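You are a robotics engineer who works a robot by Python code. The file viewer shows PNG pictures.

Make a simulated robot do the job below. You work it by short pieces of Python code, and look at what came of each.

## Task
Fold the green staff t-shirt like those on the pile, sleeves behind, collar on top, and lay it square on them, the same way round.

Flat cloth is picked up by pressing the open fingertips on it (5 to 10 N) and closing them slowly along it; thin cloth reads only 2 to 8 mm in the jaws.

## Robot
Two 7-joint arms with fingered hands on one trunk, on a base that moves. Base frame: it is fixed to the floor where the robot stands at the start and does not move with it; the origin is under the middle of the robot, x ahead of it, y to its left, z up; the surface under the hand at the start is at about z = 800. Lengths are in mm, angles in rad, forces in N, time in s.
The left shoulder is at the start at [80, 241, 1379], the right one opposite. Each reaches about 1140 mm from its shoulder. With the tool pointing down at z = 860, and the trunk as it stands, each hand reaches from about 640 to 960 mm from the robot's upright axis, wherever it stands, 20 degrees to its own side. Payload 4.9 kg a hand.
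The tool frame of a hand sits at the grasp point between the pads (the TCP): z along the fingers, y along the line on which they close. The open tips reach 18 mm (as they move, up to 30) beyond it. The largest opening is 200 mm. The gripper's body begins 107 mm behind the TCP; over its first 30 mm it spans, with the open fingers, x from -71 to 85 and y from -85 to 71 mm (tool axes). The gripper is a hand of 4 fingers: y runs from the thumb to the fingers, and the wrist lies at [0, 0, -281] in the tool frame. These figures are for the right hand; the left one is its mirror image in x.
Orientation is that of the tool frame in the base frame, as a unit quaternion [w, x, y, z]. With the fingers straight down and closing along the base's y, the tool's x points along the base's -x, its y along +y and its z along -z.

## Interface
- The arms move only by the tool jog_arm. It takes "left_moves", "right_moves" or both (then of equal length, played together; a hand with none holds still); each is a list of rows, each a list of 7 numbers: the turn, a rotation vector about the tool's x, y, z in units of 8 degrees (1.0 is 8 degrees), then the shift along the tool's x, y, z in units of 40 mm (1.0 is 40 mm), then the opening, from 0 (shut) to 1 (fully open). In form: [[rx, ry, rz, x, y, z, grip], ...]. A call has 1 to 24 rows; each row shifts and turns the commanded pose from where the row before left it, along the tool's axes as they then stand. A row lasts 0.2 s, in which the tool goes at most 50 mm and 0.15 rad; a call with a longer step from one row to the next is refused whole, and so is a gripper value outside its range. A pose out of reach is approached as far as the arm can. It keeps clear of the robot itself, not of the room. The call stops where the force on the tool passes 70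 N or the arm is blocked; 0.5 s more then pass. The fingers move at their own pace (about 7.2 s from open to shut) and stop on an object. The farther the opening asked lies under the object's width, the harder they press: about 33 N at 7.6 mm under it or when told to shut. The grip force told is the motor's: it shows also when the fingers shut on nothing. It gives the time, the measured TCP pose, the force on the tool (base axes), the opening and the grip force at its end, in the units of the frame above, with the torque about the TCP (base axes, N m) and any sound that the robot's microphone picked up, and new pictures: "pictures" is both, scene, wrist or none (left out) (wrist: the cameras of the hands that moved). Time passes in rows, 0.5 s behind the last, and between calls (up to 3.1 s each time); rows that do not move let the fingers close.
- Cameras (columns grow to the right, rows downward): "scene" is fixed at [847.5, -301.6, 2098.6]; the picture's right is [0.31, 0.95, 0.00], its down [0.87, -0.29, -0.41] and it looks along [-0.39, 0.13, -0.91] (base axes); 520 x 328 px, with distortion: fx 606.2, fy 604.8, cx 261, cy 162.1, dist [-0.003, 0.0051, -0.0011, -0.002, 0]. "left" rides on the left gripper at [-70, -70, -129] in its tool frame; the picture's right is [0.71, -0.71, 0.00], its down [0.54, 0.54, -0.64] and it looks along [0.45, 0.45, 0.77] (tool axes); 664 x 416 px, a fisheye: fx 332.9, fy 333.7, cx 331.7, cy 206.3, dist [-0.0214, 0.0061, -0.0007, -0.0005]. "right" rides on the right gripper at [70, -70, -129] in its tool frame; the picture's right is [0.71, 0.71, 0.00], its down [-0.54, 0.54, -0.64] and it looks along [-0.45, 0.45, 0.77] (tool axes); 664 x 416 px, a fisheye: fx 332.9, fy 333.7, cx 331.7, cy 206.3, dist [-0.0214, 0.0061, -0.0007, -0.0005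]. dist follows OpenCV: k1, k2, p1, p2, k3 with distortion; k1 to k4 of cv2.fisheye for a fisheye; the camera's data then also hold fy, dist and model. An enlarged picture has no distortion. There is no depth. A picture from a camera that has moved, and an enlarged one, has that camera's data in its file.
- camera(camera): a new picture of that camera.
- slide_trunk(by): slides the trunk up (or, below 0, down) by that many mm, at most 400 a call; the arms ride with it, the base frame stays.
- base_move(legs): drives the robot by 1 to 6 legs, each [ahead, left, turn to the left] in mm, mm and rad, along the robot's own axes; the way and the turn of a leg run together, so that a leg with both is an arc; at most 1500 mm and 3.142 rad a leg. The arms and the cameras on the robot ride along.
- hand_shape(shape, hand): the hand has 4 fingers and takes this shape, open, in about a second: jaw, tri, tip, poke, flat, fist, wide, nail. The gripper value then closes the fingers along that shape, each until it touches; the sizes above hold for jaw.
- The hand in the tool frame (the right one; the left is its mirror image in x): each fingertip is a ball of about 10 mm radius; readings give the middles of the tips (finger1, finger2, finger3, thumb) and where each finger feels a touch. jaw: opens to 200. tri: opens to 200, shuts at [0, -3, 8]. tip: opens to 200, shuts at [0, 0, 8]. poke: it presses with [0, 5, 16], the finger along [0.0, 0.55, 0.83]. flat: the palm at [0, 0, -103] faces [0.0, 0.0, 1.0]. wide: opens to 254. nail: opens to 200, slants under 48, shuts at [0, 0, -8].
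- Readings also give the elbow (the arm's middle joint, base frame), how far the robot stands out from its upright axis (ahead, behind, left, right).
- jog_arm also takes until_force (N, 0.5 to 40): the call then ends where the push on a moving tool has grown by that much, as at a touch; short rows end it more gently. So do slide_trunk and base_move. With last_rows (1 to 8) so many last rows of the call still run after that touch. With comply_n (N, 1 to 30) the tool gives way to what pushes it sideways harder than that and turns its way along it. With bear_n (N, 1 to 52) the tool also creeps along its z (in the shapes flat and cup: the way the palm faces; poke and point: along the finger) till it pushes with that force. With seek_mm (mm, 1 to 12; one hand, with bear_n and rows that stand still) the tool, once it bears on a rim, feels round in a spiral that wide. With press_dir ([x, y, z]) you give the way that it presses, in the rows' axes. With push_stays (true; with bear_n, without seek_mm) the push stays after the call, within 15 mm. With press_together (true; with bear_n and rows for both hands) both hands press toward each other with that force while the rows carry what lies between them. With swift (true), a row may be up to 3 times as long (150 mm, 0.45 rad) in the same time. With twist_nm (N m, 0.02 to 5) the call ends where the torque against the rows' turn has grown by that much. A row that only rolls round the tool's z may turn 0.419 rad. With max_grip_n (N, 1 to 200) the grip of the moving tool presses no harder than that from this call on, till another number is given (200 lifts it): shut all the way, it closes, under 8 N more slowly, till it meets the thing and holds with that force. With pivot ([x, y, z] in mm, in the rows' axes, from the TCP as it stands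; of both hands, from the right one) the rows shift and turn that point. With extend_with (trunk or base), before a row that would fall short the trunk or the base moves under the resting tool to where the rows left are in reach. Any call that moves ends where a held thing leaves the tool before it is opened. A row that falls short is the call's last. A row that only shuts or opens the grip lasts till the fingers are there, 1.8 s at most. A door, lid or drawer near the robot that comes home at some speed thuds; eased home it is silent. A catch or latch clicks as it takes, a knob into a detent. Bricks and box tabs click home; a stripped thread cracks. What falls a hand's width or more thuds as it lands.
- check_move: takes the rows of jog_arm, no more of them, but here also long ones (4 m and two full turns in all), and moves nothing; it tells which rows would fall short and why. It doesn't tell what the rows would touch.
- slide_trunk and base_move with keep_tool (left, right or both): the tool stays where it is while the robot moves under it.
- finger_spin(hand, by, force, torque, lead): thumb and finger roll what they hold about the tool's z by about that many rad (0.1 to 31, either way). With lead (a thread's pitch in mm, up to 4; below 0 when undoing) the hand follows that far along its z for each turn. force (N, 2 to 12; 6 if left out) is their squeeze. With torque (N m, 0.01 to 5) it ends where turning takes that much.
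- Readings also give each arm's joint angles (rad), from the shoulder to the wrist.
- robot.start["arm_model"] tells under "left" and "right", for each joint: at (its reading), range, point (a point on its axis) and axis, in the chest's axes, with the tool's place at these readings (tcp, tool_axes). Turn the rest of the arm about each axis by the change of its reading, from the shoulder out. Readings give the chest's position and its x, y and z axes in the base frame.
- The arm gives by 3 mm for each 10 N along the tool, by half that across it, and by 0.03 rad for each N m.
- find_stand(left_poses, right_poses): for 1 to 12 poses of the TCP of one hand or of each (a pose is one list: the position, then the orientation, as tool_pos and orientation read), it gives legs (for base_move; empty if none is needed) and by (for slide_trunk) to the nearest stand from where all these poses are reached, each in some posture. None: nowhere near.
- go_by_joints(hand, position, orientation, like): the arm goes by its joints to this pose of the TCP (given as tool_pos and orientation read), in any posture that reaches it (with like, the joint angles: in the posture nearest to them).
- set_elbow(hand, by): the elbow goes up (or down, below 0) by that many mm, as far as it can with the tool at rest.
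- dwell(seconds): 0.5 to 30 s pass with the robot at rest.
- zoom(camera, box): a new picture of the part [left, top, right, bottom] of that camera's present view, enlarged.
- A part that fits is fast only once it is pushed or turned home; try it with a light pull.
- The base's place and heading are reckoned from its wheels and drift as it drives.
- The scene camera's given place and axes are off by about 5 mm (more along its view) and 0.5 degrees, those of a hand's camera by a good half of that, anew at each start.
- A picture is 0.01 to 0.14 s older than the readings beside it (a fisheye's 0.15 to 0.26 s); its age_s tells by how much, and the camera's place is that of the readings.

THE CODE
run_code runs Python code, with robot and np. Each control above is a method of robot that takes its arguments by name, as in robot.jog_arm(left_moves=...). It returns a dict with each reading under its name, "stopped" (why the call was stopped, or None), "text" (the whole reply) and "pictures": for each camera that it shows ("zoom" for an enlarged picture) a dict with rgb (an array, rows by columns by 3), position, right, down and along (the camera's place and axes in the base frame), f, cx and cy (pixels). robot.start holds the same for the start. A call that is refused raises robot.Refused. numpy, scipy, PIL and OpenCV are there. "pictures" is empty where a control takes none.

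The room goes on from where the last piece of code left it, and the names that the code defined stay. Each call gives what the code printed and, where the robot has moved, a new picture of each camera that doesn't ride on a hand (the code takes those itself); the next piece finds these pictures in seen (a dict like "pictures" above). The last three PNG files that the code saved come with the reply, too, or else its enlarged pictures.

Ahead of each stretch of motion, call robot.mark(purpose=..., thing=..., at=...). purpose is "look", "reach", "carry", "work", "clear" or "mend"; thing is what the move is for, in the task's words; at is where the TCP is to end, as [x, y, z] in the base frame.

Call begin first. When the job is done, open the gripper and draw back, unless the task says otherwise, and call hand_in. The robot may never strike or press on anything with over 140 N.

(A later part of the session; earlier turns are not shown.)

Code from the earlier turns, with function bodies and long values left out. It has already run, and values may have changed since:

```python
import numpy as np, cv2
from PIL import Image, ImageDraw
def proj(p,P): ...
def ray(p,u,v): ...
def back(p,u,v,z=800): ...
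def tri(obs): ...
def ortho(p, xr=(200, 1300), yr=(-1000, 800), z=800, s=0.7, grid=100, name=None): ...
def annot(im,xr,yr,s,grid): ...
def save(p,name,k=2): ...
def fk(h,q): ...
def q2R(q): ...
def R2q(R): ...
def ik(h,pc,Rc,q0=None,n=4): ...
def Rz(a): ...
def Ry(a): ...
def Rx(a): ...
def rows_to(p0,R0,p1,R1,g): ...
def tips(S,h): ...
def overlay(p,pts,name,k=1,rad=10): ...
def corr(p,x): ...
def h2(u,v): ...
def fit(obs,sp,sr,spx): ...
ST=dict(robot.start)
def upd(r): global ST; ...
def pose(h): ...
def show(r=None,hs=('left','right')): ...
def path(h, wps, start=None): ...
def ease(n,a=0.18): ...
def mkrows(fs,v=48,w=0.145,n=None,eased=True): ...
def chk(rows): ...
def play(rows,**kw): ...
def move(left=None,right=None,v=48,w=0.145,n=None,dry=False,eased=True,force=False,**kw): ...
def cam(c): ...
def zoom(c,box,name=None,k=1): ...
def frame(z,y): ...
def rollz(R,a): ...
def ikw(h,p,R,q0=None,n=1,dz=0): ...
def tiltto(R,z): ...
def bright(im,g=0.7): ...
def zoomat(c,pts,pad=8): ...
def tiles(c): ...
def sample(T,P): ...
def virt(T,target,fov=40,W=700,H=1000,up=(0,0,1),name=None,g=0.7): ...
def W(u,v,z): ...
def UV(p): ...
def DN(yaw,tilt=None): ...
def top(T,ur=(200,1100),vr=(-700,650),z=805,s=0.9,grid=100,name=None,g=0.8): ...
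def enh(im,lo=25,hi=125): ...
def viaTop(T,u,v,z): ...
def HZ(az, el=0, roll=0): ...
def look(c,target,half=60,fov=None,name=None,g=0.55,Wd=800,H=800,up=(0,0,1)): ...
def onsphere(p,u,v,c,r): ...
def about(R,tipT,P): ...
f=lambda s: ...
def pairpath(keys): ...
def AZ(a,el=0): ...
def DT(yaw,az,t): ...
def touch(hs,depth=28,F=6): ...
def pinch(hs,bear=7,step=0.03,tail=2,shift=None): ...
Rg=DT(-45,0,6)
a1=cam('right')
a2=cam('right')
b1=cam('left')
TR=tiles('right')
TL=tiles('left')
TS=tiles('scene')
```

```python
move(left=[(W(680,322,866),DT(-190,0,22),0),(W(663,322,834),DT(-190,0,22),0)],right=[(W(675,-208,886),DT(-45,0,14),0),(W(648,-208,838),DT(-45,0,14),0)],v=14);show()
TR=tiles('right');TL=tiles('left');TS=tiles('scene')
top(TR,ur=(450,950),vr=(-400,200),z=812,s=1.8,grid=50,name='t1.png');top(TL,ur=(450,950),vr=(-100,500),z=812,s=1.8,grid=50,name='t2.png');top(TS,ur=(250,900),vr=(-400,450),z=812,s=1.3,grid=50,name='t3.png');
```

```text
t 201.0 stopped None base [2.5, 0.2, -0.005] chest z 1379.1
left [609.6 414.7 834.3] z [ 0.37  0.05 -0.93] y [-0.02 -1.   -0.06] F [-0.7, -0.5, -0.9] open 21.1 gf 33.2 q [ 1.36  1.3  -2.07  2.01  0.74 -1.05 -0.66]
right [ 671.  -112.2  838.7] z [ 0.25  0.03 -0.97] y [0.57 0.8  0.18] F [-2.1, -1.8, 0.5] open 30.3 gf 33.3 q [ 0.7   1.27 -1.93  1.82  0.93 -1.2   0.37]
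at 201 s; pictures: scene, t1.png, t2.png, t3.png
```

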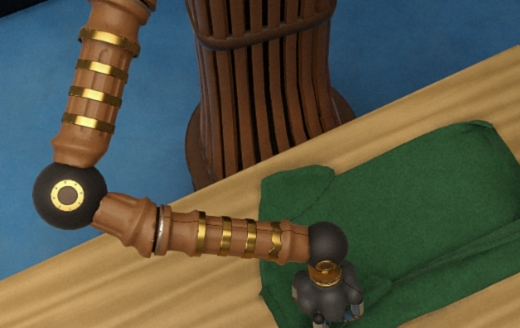

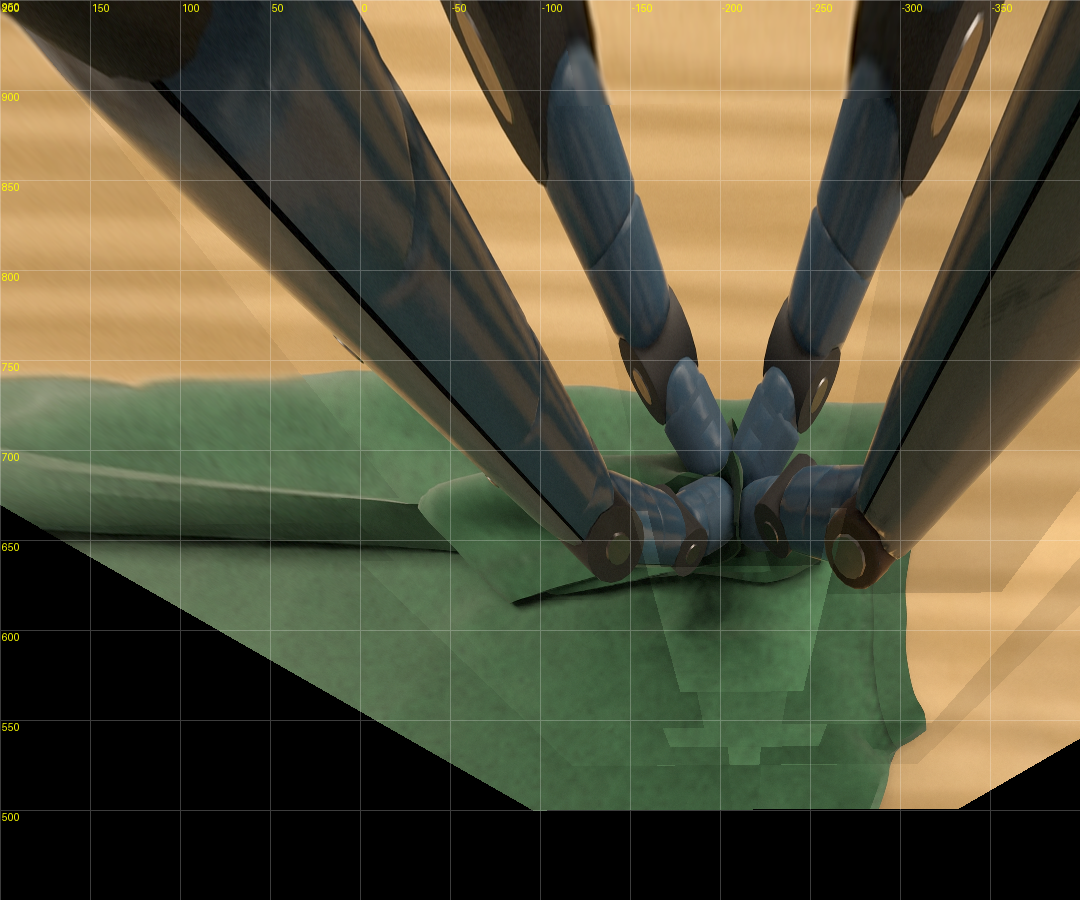

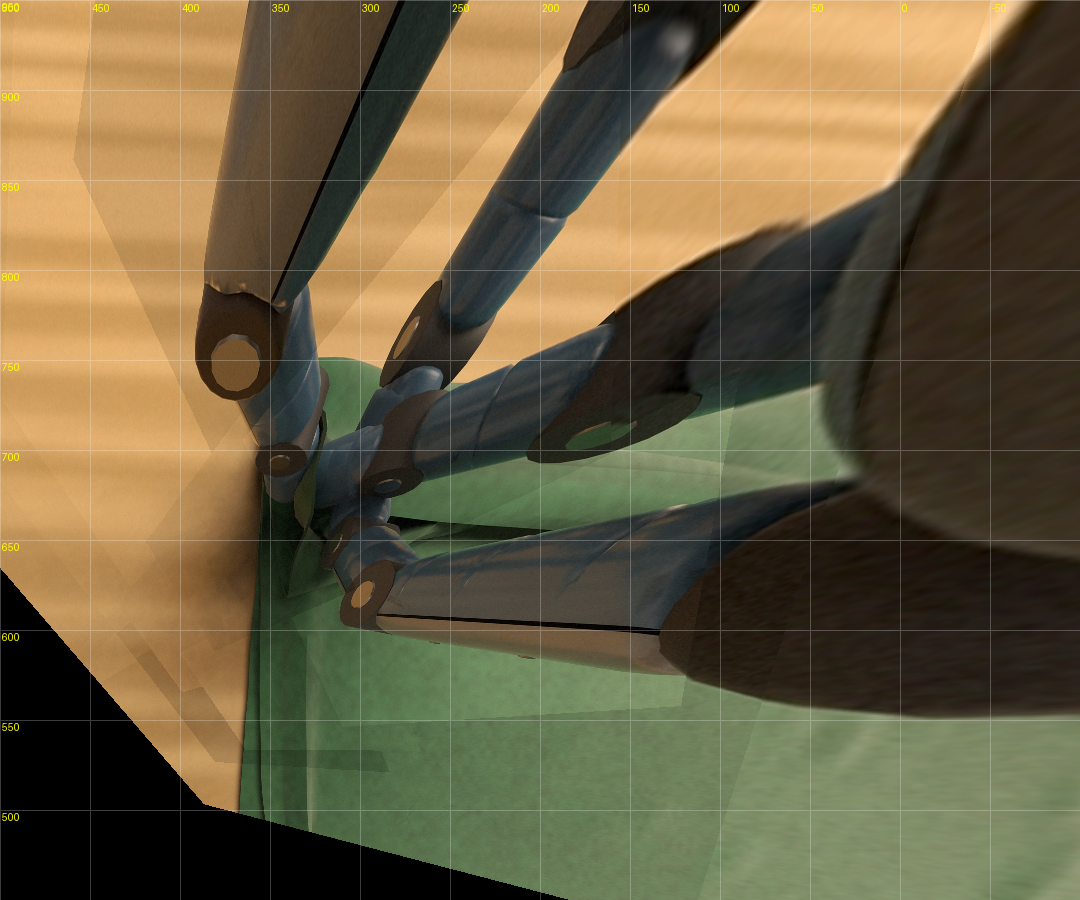

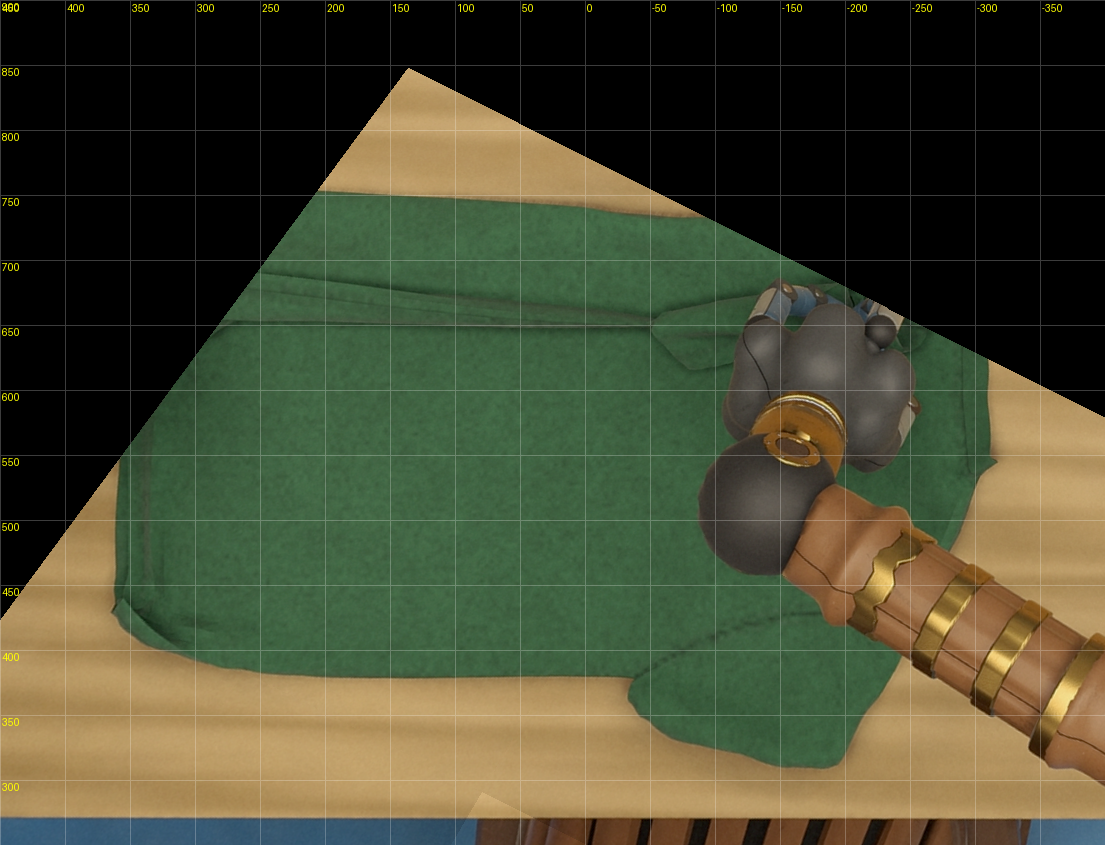

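```python
robot.mark(purpose='mend',thing='green staff t-shirt (far fold lay too far in)',at=[float(x) for x in W(647,-212,838).round()])
move(left=[(W(700,320,882),DT(-190,0,18),0),(W(775,318,893),DT(-190,0,14),0)],right=[(W(690,-210,895),DT(-45,0,14),0),(W(790,-214,900),DT(-45,0,14),0)],v=22)
c1=cam('scene');TR=tiles('right');virt(TR,W(760,-200,830),fov=95,W=1100,H=800,name='v1.png',g=0.6)
move(left=[(W(705,320,880),DT(-190,0,18),0),(W(666,322,850),DT(-190,0,22),0),(W(657,322,834),DT(-190,0,22),0)],right=[(W(705,-213,890),DT(-45,0,14),0),(W(660,-212,860),DT(-45,0,14),0),(W(648,-212,838),DT(-45,0,14),0)],v=20);show()
TR=tiles('right');TS=tiles('scene')
top(TR,ur=(450,950),vr=(-400,200),z=812,s=1.8,grid=50,name='t1.png');top(TS,ur=(250,900),vr=(-400,450),z=812,s=1.3,grid=50,name='t3.png');
```

```text
t 207.0 stopped None base [2.5, 0.2, -0.005] chest z 1379.1
left [602.7 412.9 834.1] z [ 0.36  0.05 -0.93] y [-0.02 -1.   -0.06] F [0.5, 0.0, -0.9] open 21.1 gf 32.8 q [ 1.37  1.31 -2.08  2.03  0.74 -1.06 -0.65]
right [ 671.7 -115.6  837.9] z [ 0.24  0.04 -0.97] y [0.58 0.8  0.17] F [-0.3, -2.7, 0.3] open 30.0 gf 32.9 q [ 0.7   1.27 -1.93  1.81  0.95 -1.2   0.36]
at 207 s; pictures: scene, v1.png, t1.png, t3.png
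```

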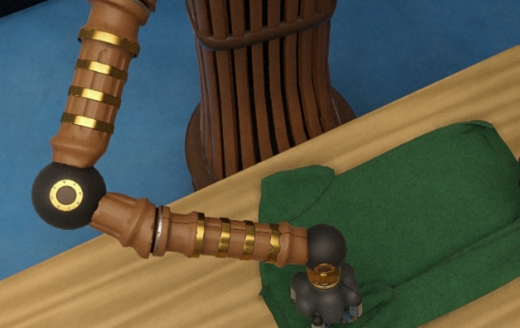

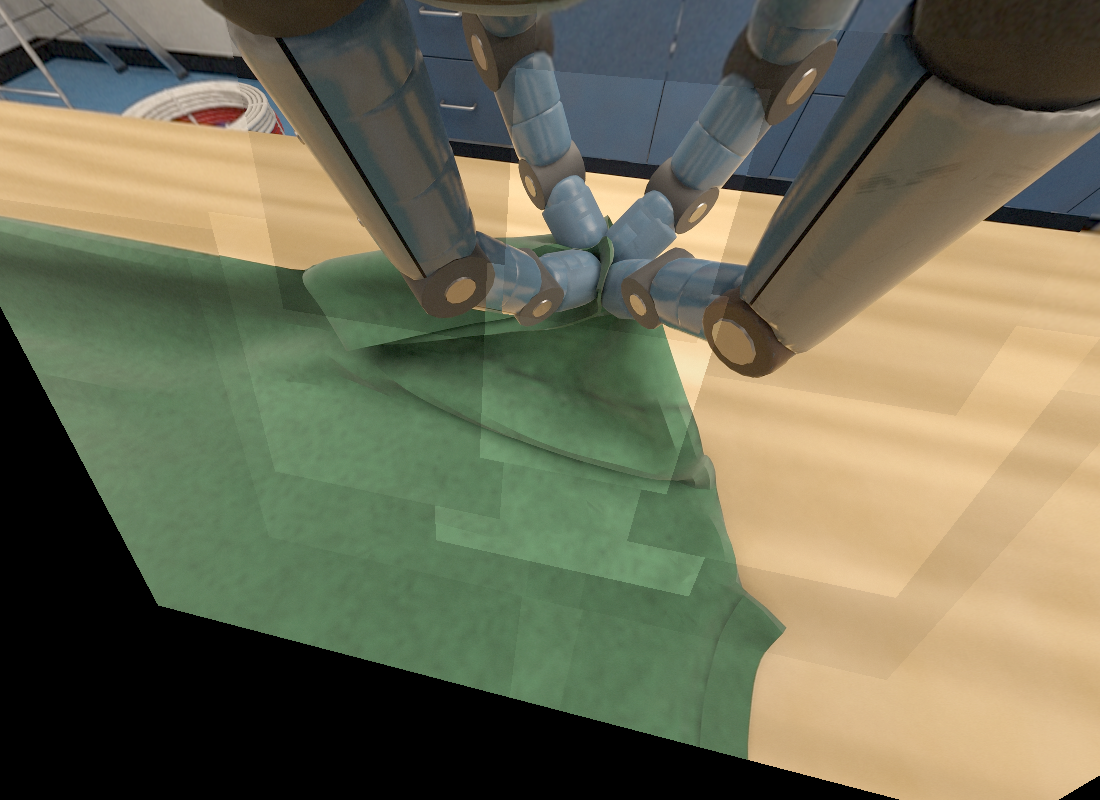

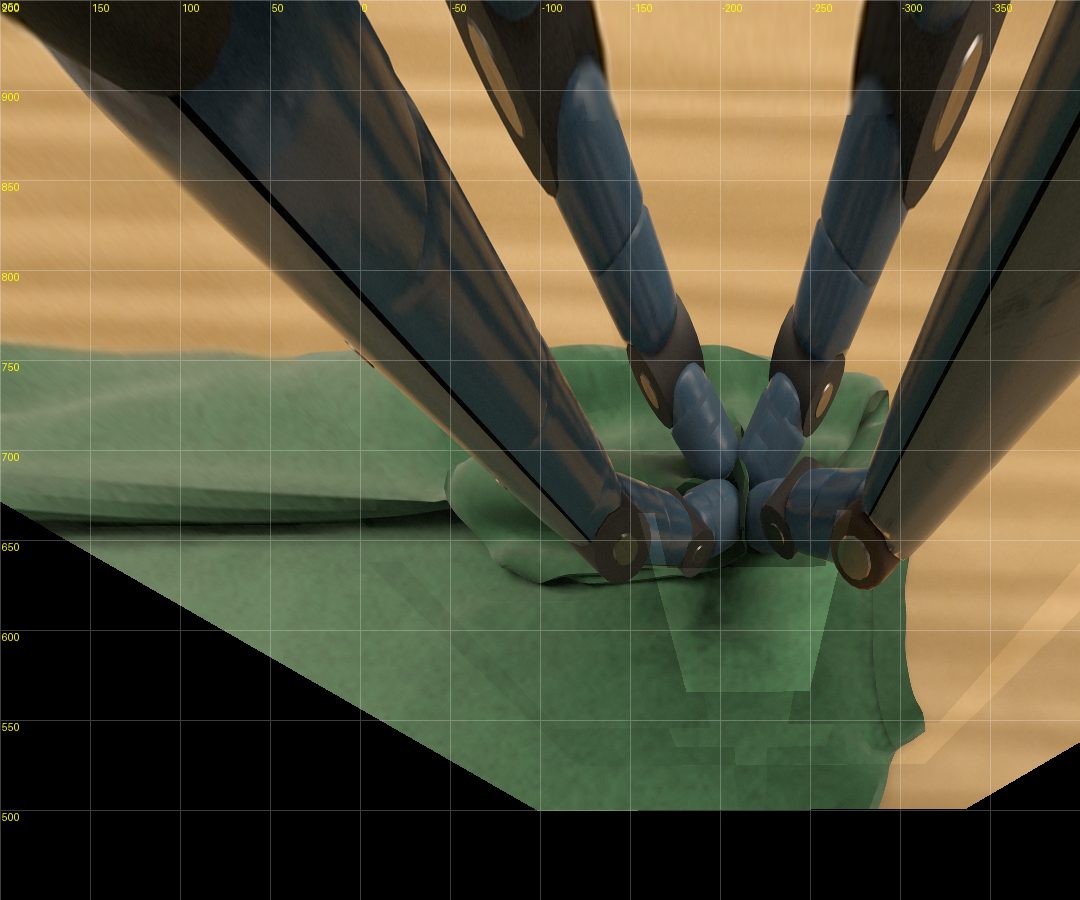

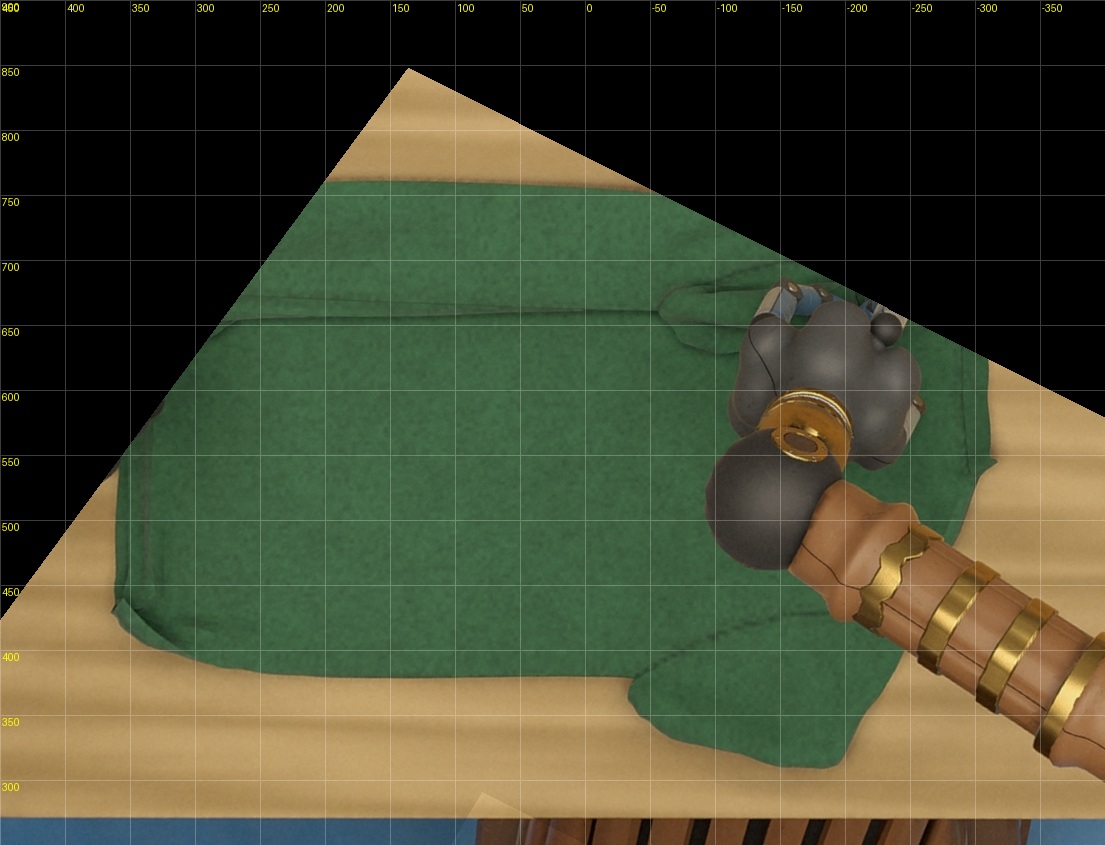

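```python
robot.mark(purpose='work',thing='green staff t-shirt (far side fold)',at=[float(x) for x in W(640,324,830).round()])
move(left=[(W(639,325,831),None,0)],right=[(W(642,-212,834),None,0)],v=10)
robot.mark(purpose='clear',thing='green staff t-shirt (far side)',at=[float(x) for x in W(620,350,900).round()])
play({'left':[[0,0,0,0,0,0,0.25]],'right':[[0,0,0,0,0,0,0.25]]})
robot.mark(purpose='reach',thing='green staff t-shirt (near hem corner and near sleeve)',at=[float(x) for x in W(415,335,822).round()])
lw=[(W(632,350,850),None,0.25),(W(590,355,950),DT(-170,0,12),0.25),(W(470,330,1060),DN(-135),0.25)]
rw=[(W(636,-212,880),None,0.25),(W(560,-200,980),DT(-45,0,6),0.25),(W(420,-180,1060),DN(-45),0.25)]
move(left=lw,right=rw,v=42);show()
TR=tiles('right');TL=tiles('left');TS=tiles('scene')
top(TR,ur=(250,850),vr=(-450,150),z=808,s=1.7,grid=50,name='t1.png');top(TL,ur=(250,850),vr=(-50,550),z=808,s=1.7,grid=50,name='t2.png');top(TS,ur=(250,900),vr=(-400,450),z=812,s=1.3,grid=50,name='t3.png');
```

```text
t 211.7 stopped None base [2.5, 0.2, -0.005] chest z 1379.9
left [ 417.7  393.4 1059.4] z [ 0.    0.01 -1.  ] y [ 0.8  -0.59 -0.  ] F [-1.3, 0.3, 0.2] open 50.3 gf 0.1 q [ 1.57  1.53 -1.67  2.46  1.46 -1.54  0.26]
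right [ 440.9 -116.8 1059.8] z [ 0.01  0.   -1.  ] y [0.6 0.8 0. ] F [-0.8, -0.8, -0.6] open 49.2 gf 0.1 q [ 0.8   1.5  -1.65  2.43  1.46 -1.57  0.7 ]
at 212 s; pictures: scene, t1.png, t2.png, t3.png
```

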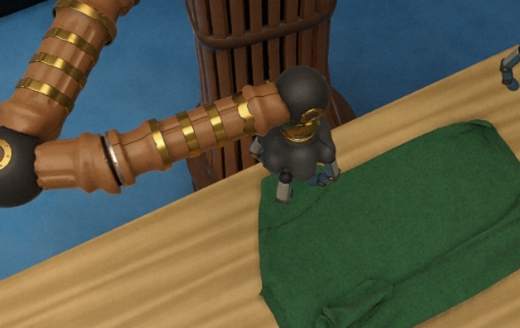

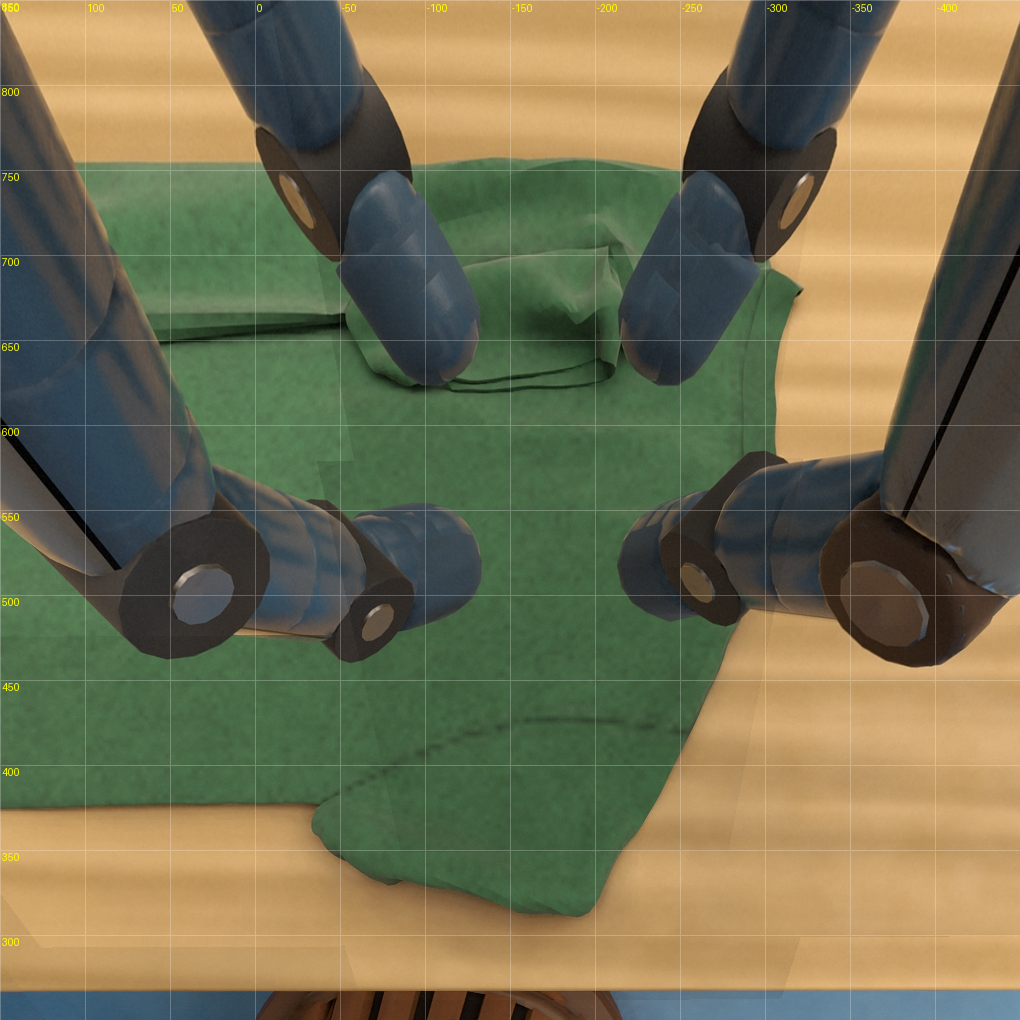

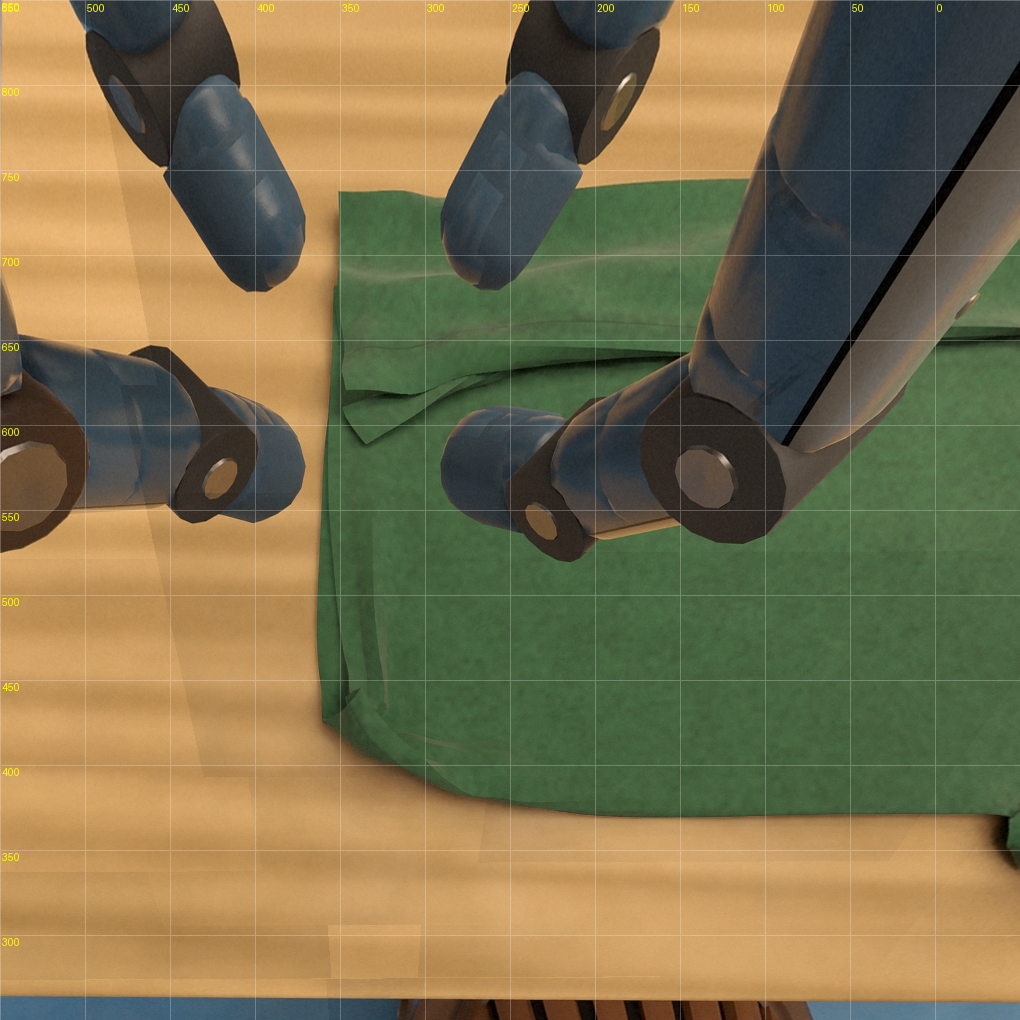

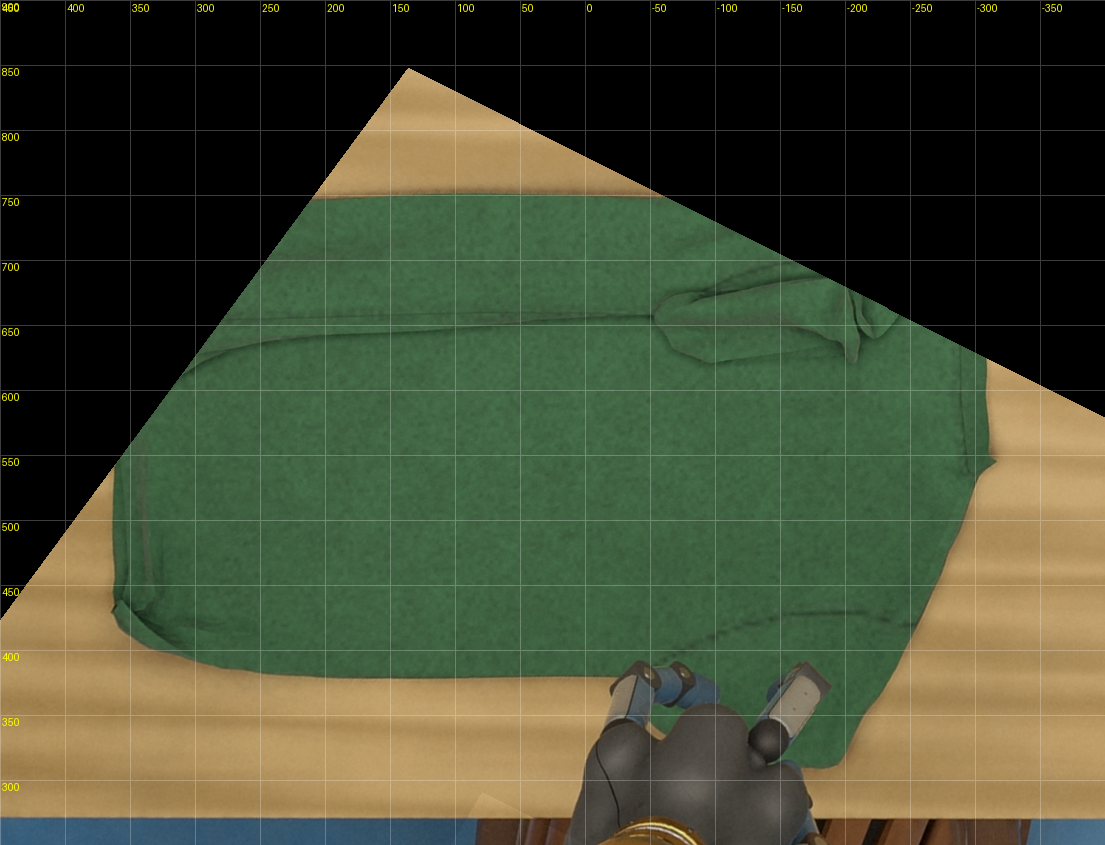

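```python
move(left=[(W(412,318,900),DN(-135),0.25),(W(406,316,840),DN(-135),0.25)],right=[(W(352,-180,900),DN(-45),0.25),(W(345,-180,842),DN(-45),0.25)],v=40)
touch(['left','right']);show();a1=cam('right');b1=cam('left')
pinch(['left','right'],shift={'right':W(10,0,0),'left':W(10,0,0)});show();print(UV(pose('left')[0]),UV(pose('right')[0]))
a2=cam('right');b2=cam('left');Image.fromarray(bright(np.vstack([np.hstack([b1['rgb'],a1['rgb']]),np.hstack([b2['rgb'],a2['rgb']])]))).save('r.png')
```

```text
STOPPED stopped in row 8 (left hand): the force on the tool changed by as much as was asked; the commanded pose now lies on the row's line, as far along as the tool got
t 215.7 stopped stopped in row 8 (left hand): the force on the tool changed by as much as was asked; the commanded pose now lies on the row's line, as far along as the tool got base [2.5, 0.2, -0.005] chest z 1380.1
left [355.6 371.3 821.9] z [-0.  0. -1.] y [ 0.8 -0.6 -0. ] F [-0.3, 1.2, 3.4] open 50.3 gf 0.1 q [ 1.64  1.26 -2.26  2.35  0.85 -1.35  0.26]
right [ 366.8 -128.6  822.6] z [-0. -0. -1.] y [ 0.6  0.8 -0. ] F [-1.9, -3.3, 1.9] open 49.2 gf 0.1 q [ 0.85  1.23 -2.24  2.34  0.86 -1.38  0.75]
t 218.4 stopped None base [2.5, 0.2, -0.005] chest z 1380.2
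left [365.2 371.7 820.8] z [-0.  0. -1.] y [ 0.8 -0.6 -0. ] F [-2.0, 0.6, 4.7] open 4.4 gf 33.5 q [ 1.62  1.26 -2.24  2.33  0.87 -1.35  0.25]
right [ 375.4 -127.   815.7] z [-0. -0. -1.] y [ 0.6  0.8 -0. ] F [-2.8, -3.6, 5.4] open 31.4 gf 32.7 q [ 0.84  1.23 -2.23  2.31  0.86 -1.37  0.73]
[415.  315.1 820.8] [ 353.1 -179.9  815.7]
at 218 s; pictures: scene, r.png
```

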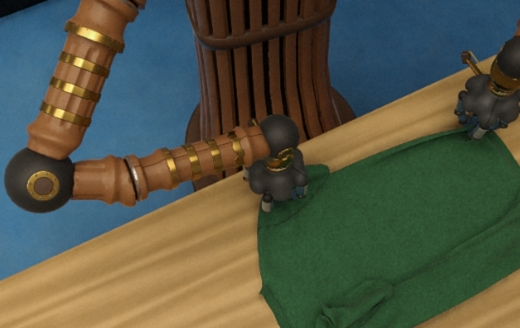

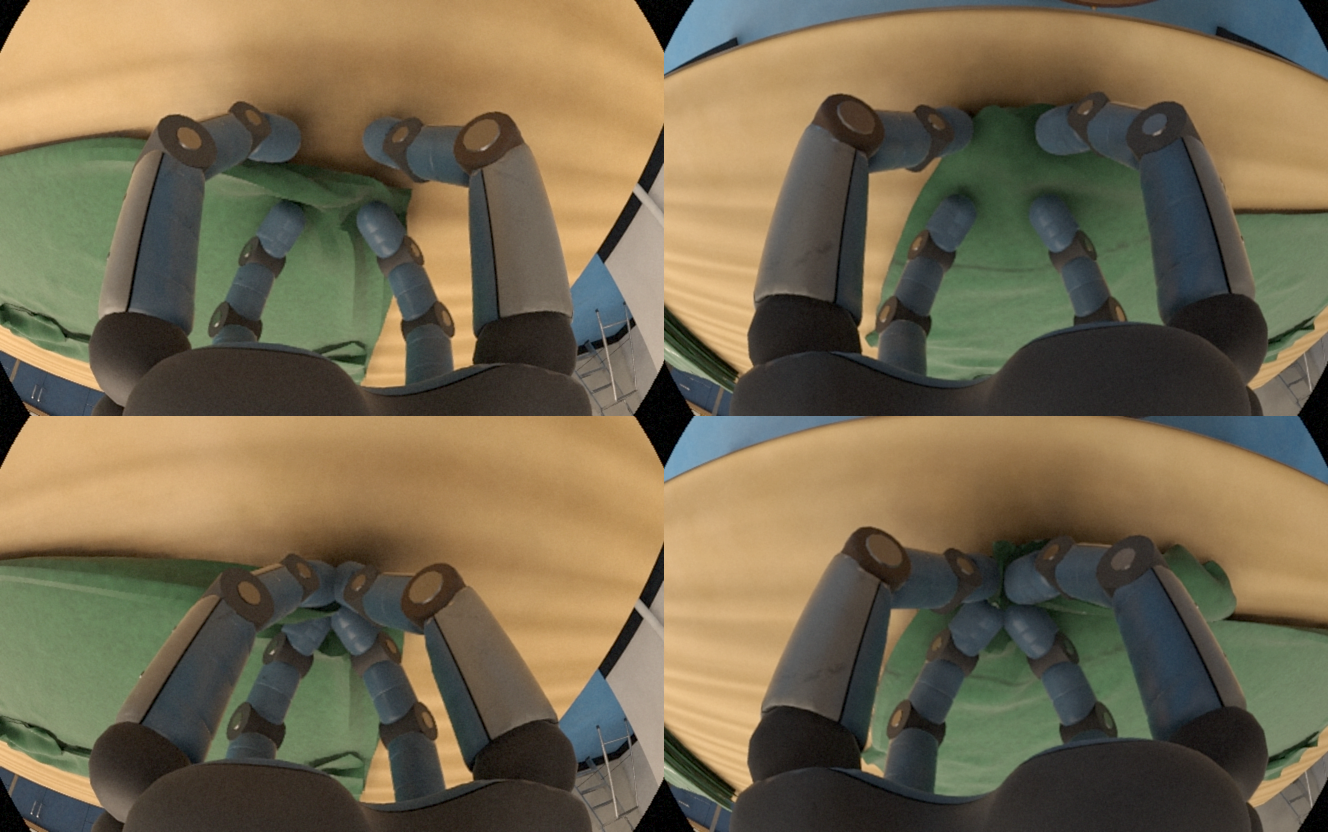

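```python
robot.mark(purpose='work',thing='green staff t-shirt (fold the near side and sleeve onto the back)',at=[float(x) for x in W(605,-182,838).round()])
move(left=[(W(428,317,848),None,0),(W(472,319,868),DT(-135,180,8),0)],right=[(W(380,-182,875),None,0),(W(475,-184,915),DT(-45,180,8),0)],v=22);show()
TS=tiles('scene');top(TS,ur=(250,900),vr=(-400,450),z=806,s=1.3,grid=50,name='t3.png');
a2=cam('right');b2=cam('left');Image.fromarray(bright(np.hstack([b2['rgb'],a2['rgb']]))).save('r.png')
```

```text
t 221.0 stopped None base [2.5, 0.2, -0.005] chest z 1380.4
left [421.2 384.4 867. ] z [-0.13 -0.03 -0.99] y [ 0.79 -0.6  -0.09] F [-1.0, -0.5, -0.2] open 4.1 gf 32.9 q [ 1.48  1.3  -2.03  2.2   1.19 -1.45  0.17]
right [ 497.2 -112.7  912.4] z [-0.13 -0.02 -0.99] y [ 0.59  0.8  -0.1 ] F [-1.1, -3.2, -0.7] open 30.7 gf 33.4 q [ 0.73  1.35 -1.89  2.08  1.35 -1.45  0.46]
at 223 s; pictures: scene, t3.png, r.png
```

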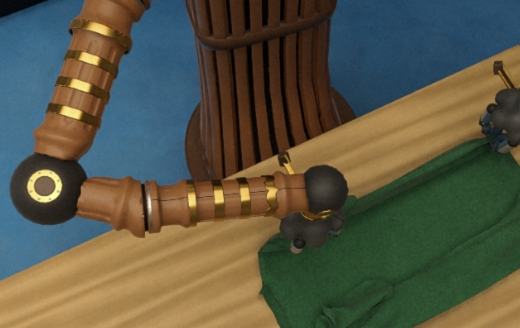

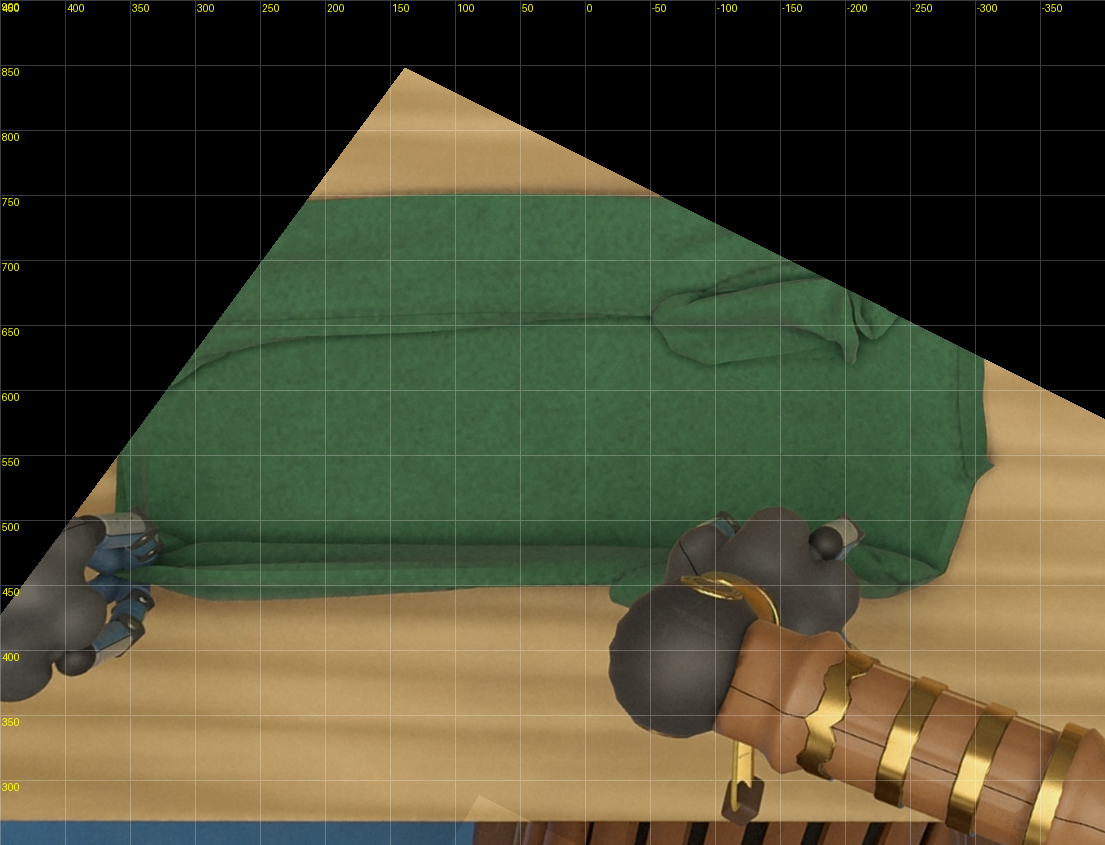

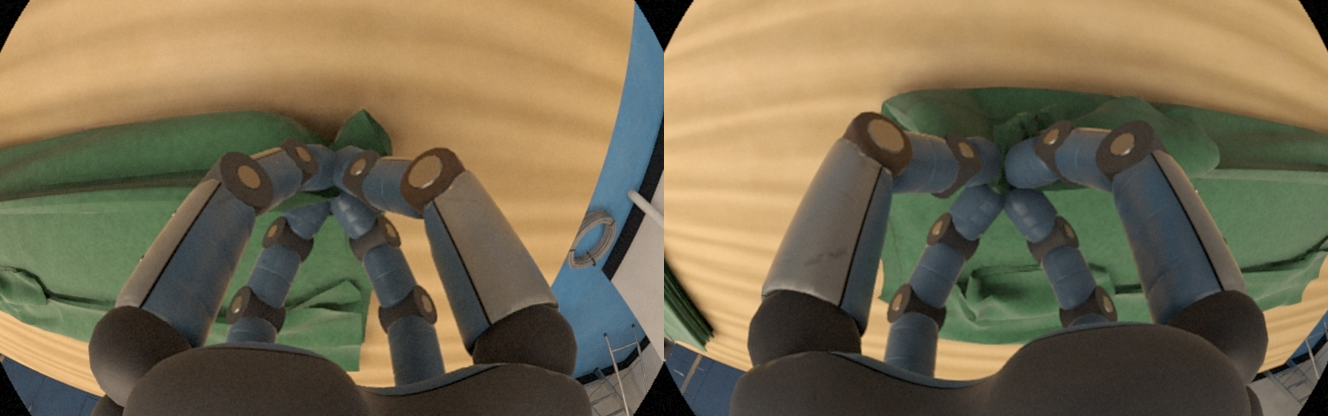

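```python
move(left=[(W(510,320,858),DT(-135,180,12),0),(W(535,321,838),DT(-135,180,15),0)],right=[(W(550,-185,890),DT(-45,180,12),0),(W(592,-185,848),DT(-45,180,15),0)],v=20);show()
TR=tiles('right');TL=tiles('left');TS=tiles('scene')
top(TR,ur=(350,800),vr=(-400,150),z=808,s=1.8,grid=50,name='t1.png');top(TL,ur=(350,800),vr=(-50,500),z=808,s=1.8,grid=50,name='t2.png');top(TS,ur=(350,850),vr=(-400,450),z=808,s=1.4,grid=50,name='t3.png');
```

```text
t 227.5 stopped None base [2.5, 0.2, -0.005] chest z 1380.5
left [482.9 394.6 837.6] z [-0.26 -0.03 -0.97] y [ 0.78 -0.6  -0.19] F [0.0, -0.1, 0.5] open 4.1 gf 33.0 q [ 1.3   1.26 -1.96  1.91  1.33 -1.5   0.05]
right [612.1 -98.5 847.3] z [-0.26 -0.04 -0.97] y [ 0.57  0.8  -0.18] F [-1.2, -0.9, -1.3] open 30.7 gf 32.5 q [ 0.54  1.28 -1.84  1.56  1.48 -1.46  0.13]
at 228 s; pictures: scene, t1.png, t2.png, t3.png
```

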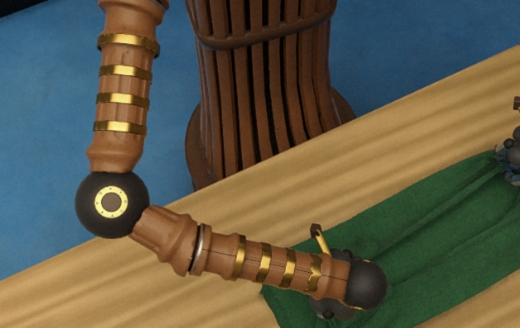

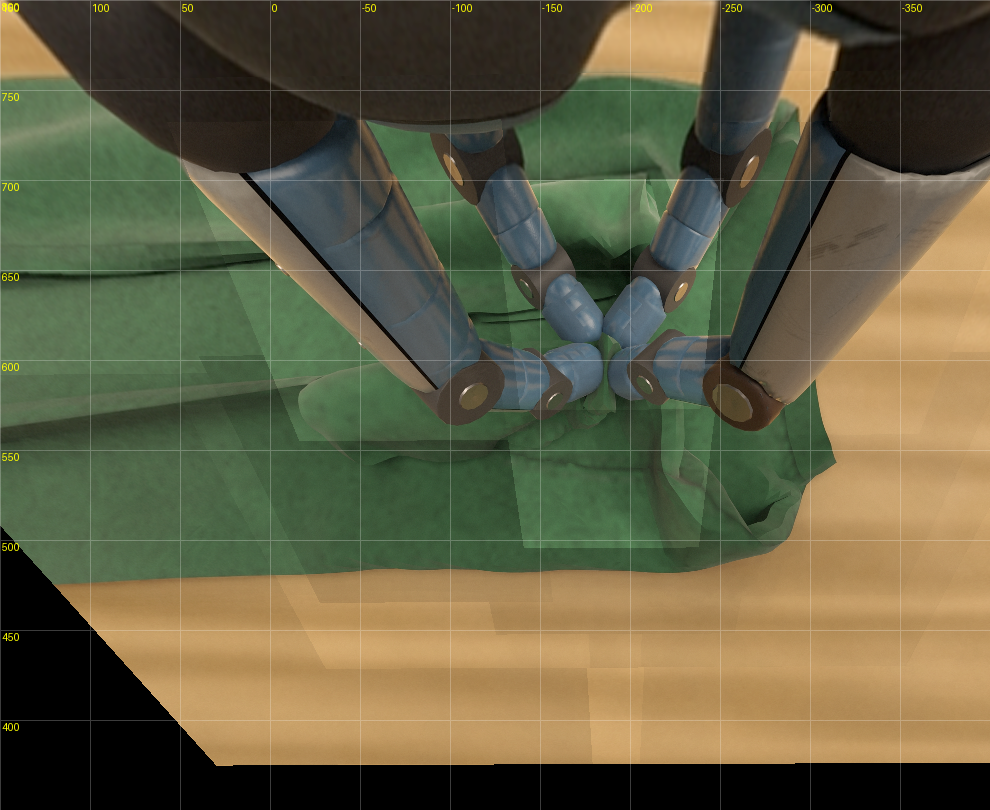

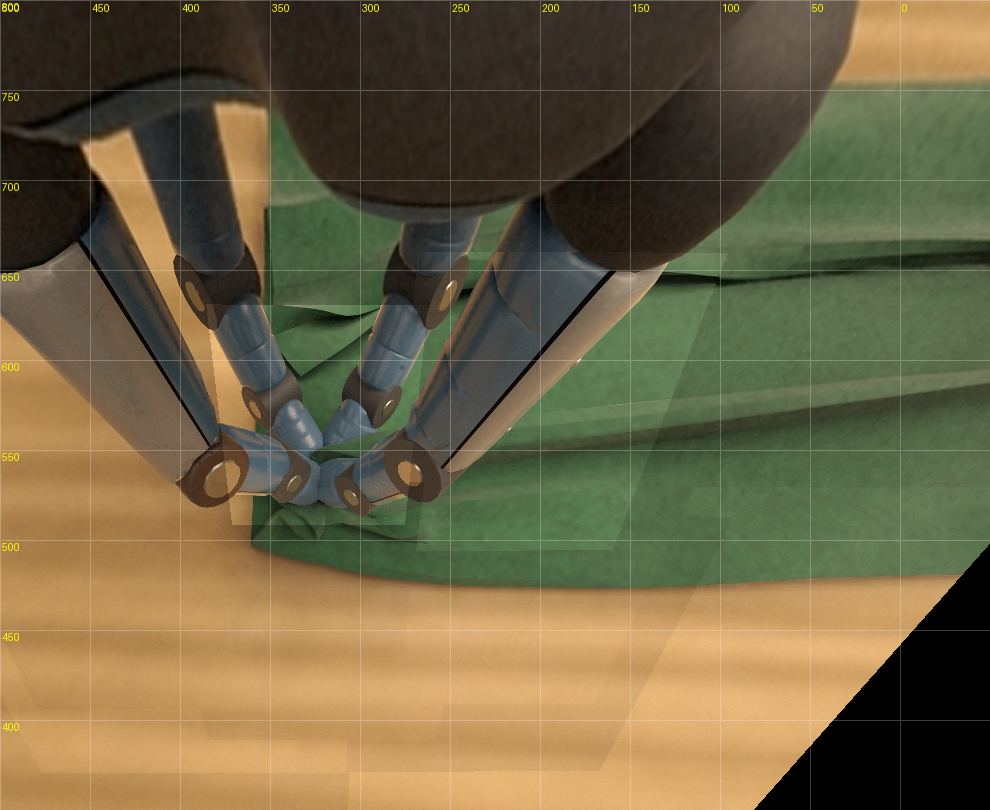

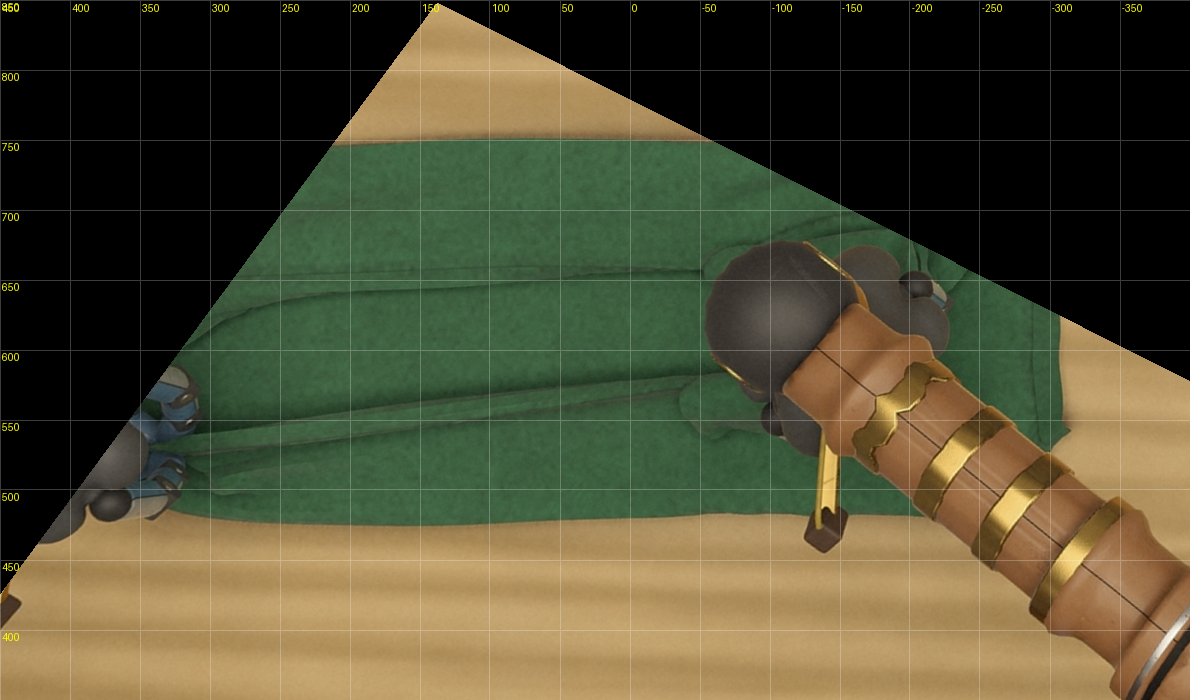

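```python
move(left=[(W(537,321,831),None,0)],right=[(W(596,-185,837),None,0)],v=8)
robot.mark(purpose='clear',thing='green staff t-shirt (near side)',at=[float(x) for x in W(545,325,900).round()])
play({'left':[[0,0,0,0,0,0,0.25]],'right':[[0,0,0,0,0,0,0.25]]})
# feasibility of the shoulder grips from this stand
for yl,yr in [(-135,-45),(-135,-135),(-45,-135),(-45,45),(-135,45)]:
    print(yl,yr,ikw('left',W(505,-272,820),DN(yl)),ikw('right',W(725,-278,820),DN(yr)))
    move(left=[(W(540,320,1000),DN(yl),.25),(W(505,-272,1000),DN(yl),.25),(W(505,-272,815),DN(yl),.25)],right=[(W(640,-200,1000),DN(yr),.25),(W(725,-278,1000),DN(yr),.25),(W(725,-278,815),DN(yr),.25)],dry=True)
```

```text
-135 -45 (np.float64(0.0), array([ 0.01,  1.13, -1.7 ,  1.47,  1.14, -1.41,  0.88]), 0.59) (np.float64(0.0), array([ 0.55,  1.29, -1.85,  1.29,  1.36, -1.23, -0.11]), 0.72)
rows 35 ok
-135 -135 (np.float64(0.0), array([ 0.01,  1.13, -1.7 ,  1.47,  1.14, -1.41,  0.88]), 0.59) (np.float64(0.0), array([ 0.57,  1.21, -1.75,  1.29,  1.27, -1.31,  1.44]), 0.69)
rows 35 ok
-45 -135 (np.float64(0.0), array([ 0.02,  0.98, -1.53,  1.47,  0.98, -1.55,  2.38]), 0.46) (np.float64(0.0), array([ 0.57,  1.21, -1.75,  1.29,  1.27, -1.31,  1.44]), 0.69)
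rows 48 ok
-45 45 (np.float64(0.0), array([ 0.02,  0.98, -1.53,  1.47,  0.98, -1.55,  2.38]), 0.46) (np.float64(0.0), array([ 0.53,  1.34, -1.92,  1.29,  1.43, -1.18, -1.67]), 0.65)
rows 48 ok
-135 45 (np.float64(0.0), array([ 0.01,  1.13, -1.7 ,  1.47,  1.14, -1.41,  0.88]), 0.59) (np.float64(0.0), array([ 0.53,  1.34, -1.92,  1.29,  1.43, -1.18, -1.67]), 0.65)
rows 35 ok
at 231 s; pictures: scene
```

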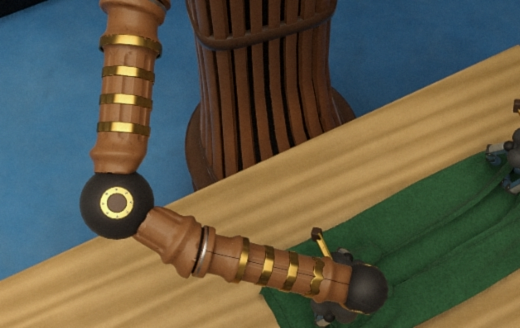

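```python
robot.mark(purpose='reach',thing='green staff t-shirt (both shoulders)',at=[float(x) for x in W(505,-272,822).round()])
lw=[(W(542,322,880),None,0.25),(W(520,200,1010),DN(-135),0.25),(W(490,-235,1030),DN(-135),0.25)]
rw=[(W(602,-185,890),None,0.25),(W(680,-220,1000),DN(-10),0.25),(W(735,-260,1030),DN(45),0.25)]
fr=path('right',rw)
move(left=lw,right=lambda s:fr(min(1,s*1.25)),v=46);show()
TR=tiles('right');TL=tiles('left');TS=tiles('scene')
top(TR,ur=(420,820),vr=(-400,50),z=810,s=2.4,grid=50,name='t1.png');top(TL,ur=(420,820),vr=(-400,50),z=810,s=2.4,grid=50,name='t2.png');top(TS,ur=(350,850),vr=(-400,450),z=808,s=1.4,grid=50,name='t3.png');
```

```text
t 236.1 stopped None base [2.5, 0.2, -0.005] chest z 1379.4
left [ 519.2 -162.1 1029.5] z [-0. -0. -1.] y [ 0.8 -0.6 -0. ] F [-0.9, 0.3, -0.2] open 48.5 gf 0.0 q [ 0.12  1.36 -1.54  1.82  1.37 -1.65  1.04]
right [ 764.9 -150.9 1029.8] z [-0.01  0.   -1.  ] y [-0.8   0.6   0.01] F [-2.7, -0.6, -1.2] open 48.8 gf 0.1 q [ 0.58  1.54 -1.68  1.49  1.55 -1.46 -1.58]
at 236 s; pictures: scene, t1.png, t2.png, t3.png
```

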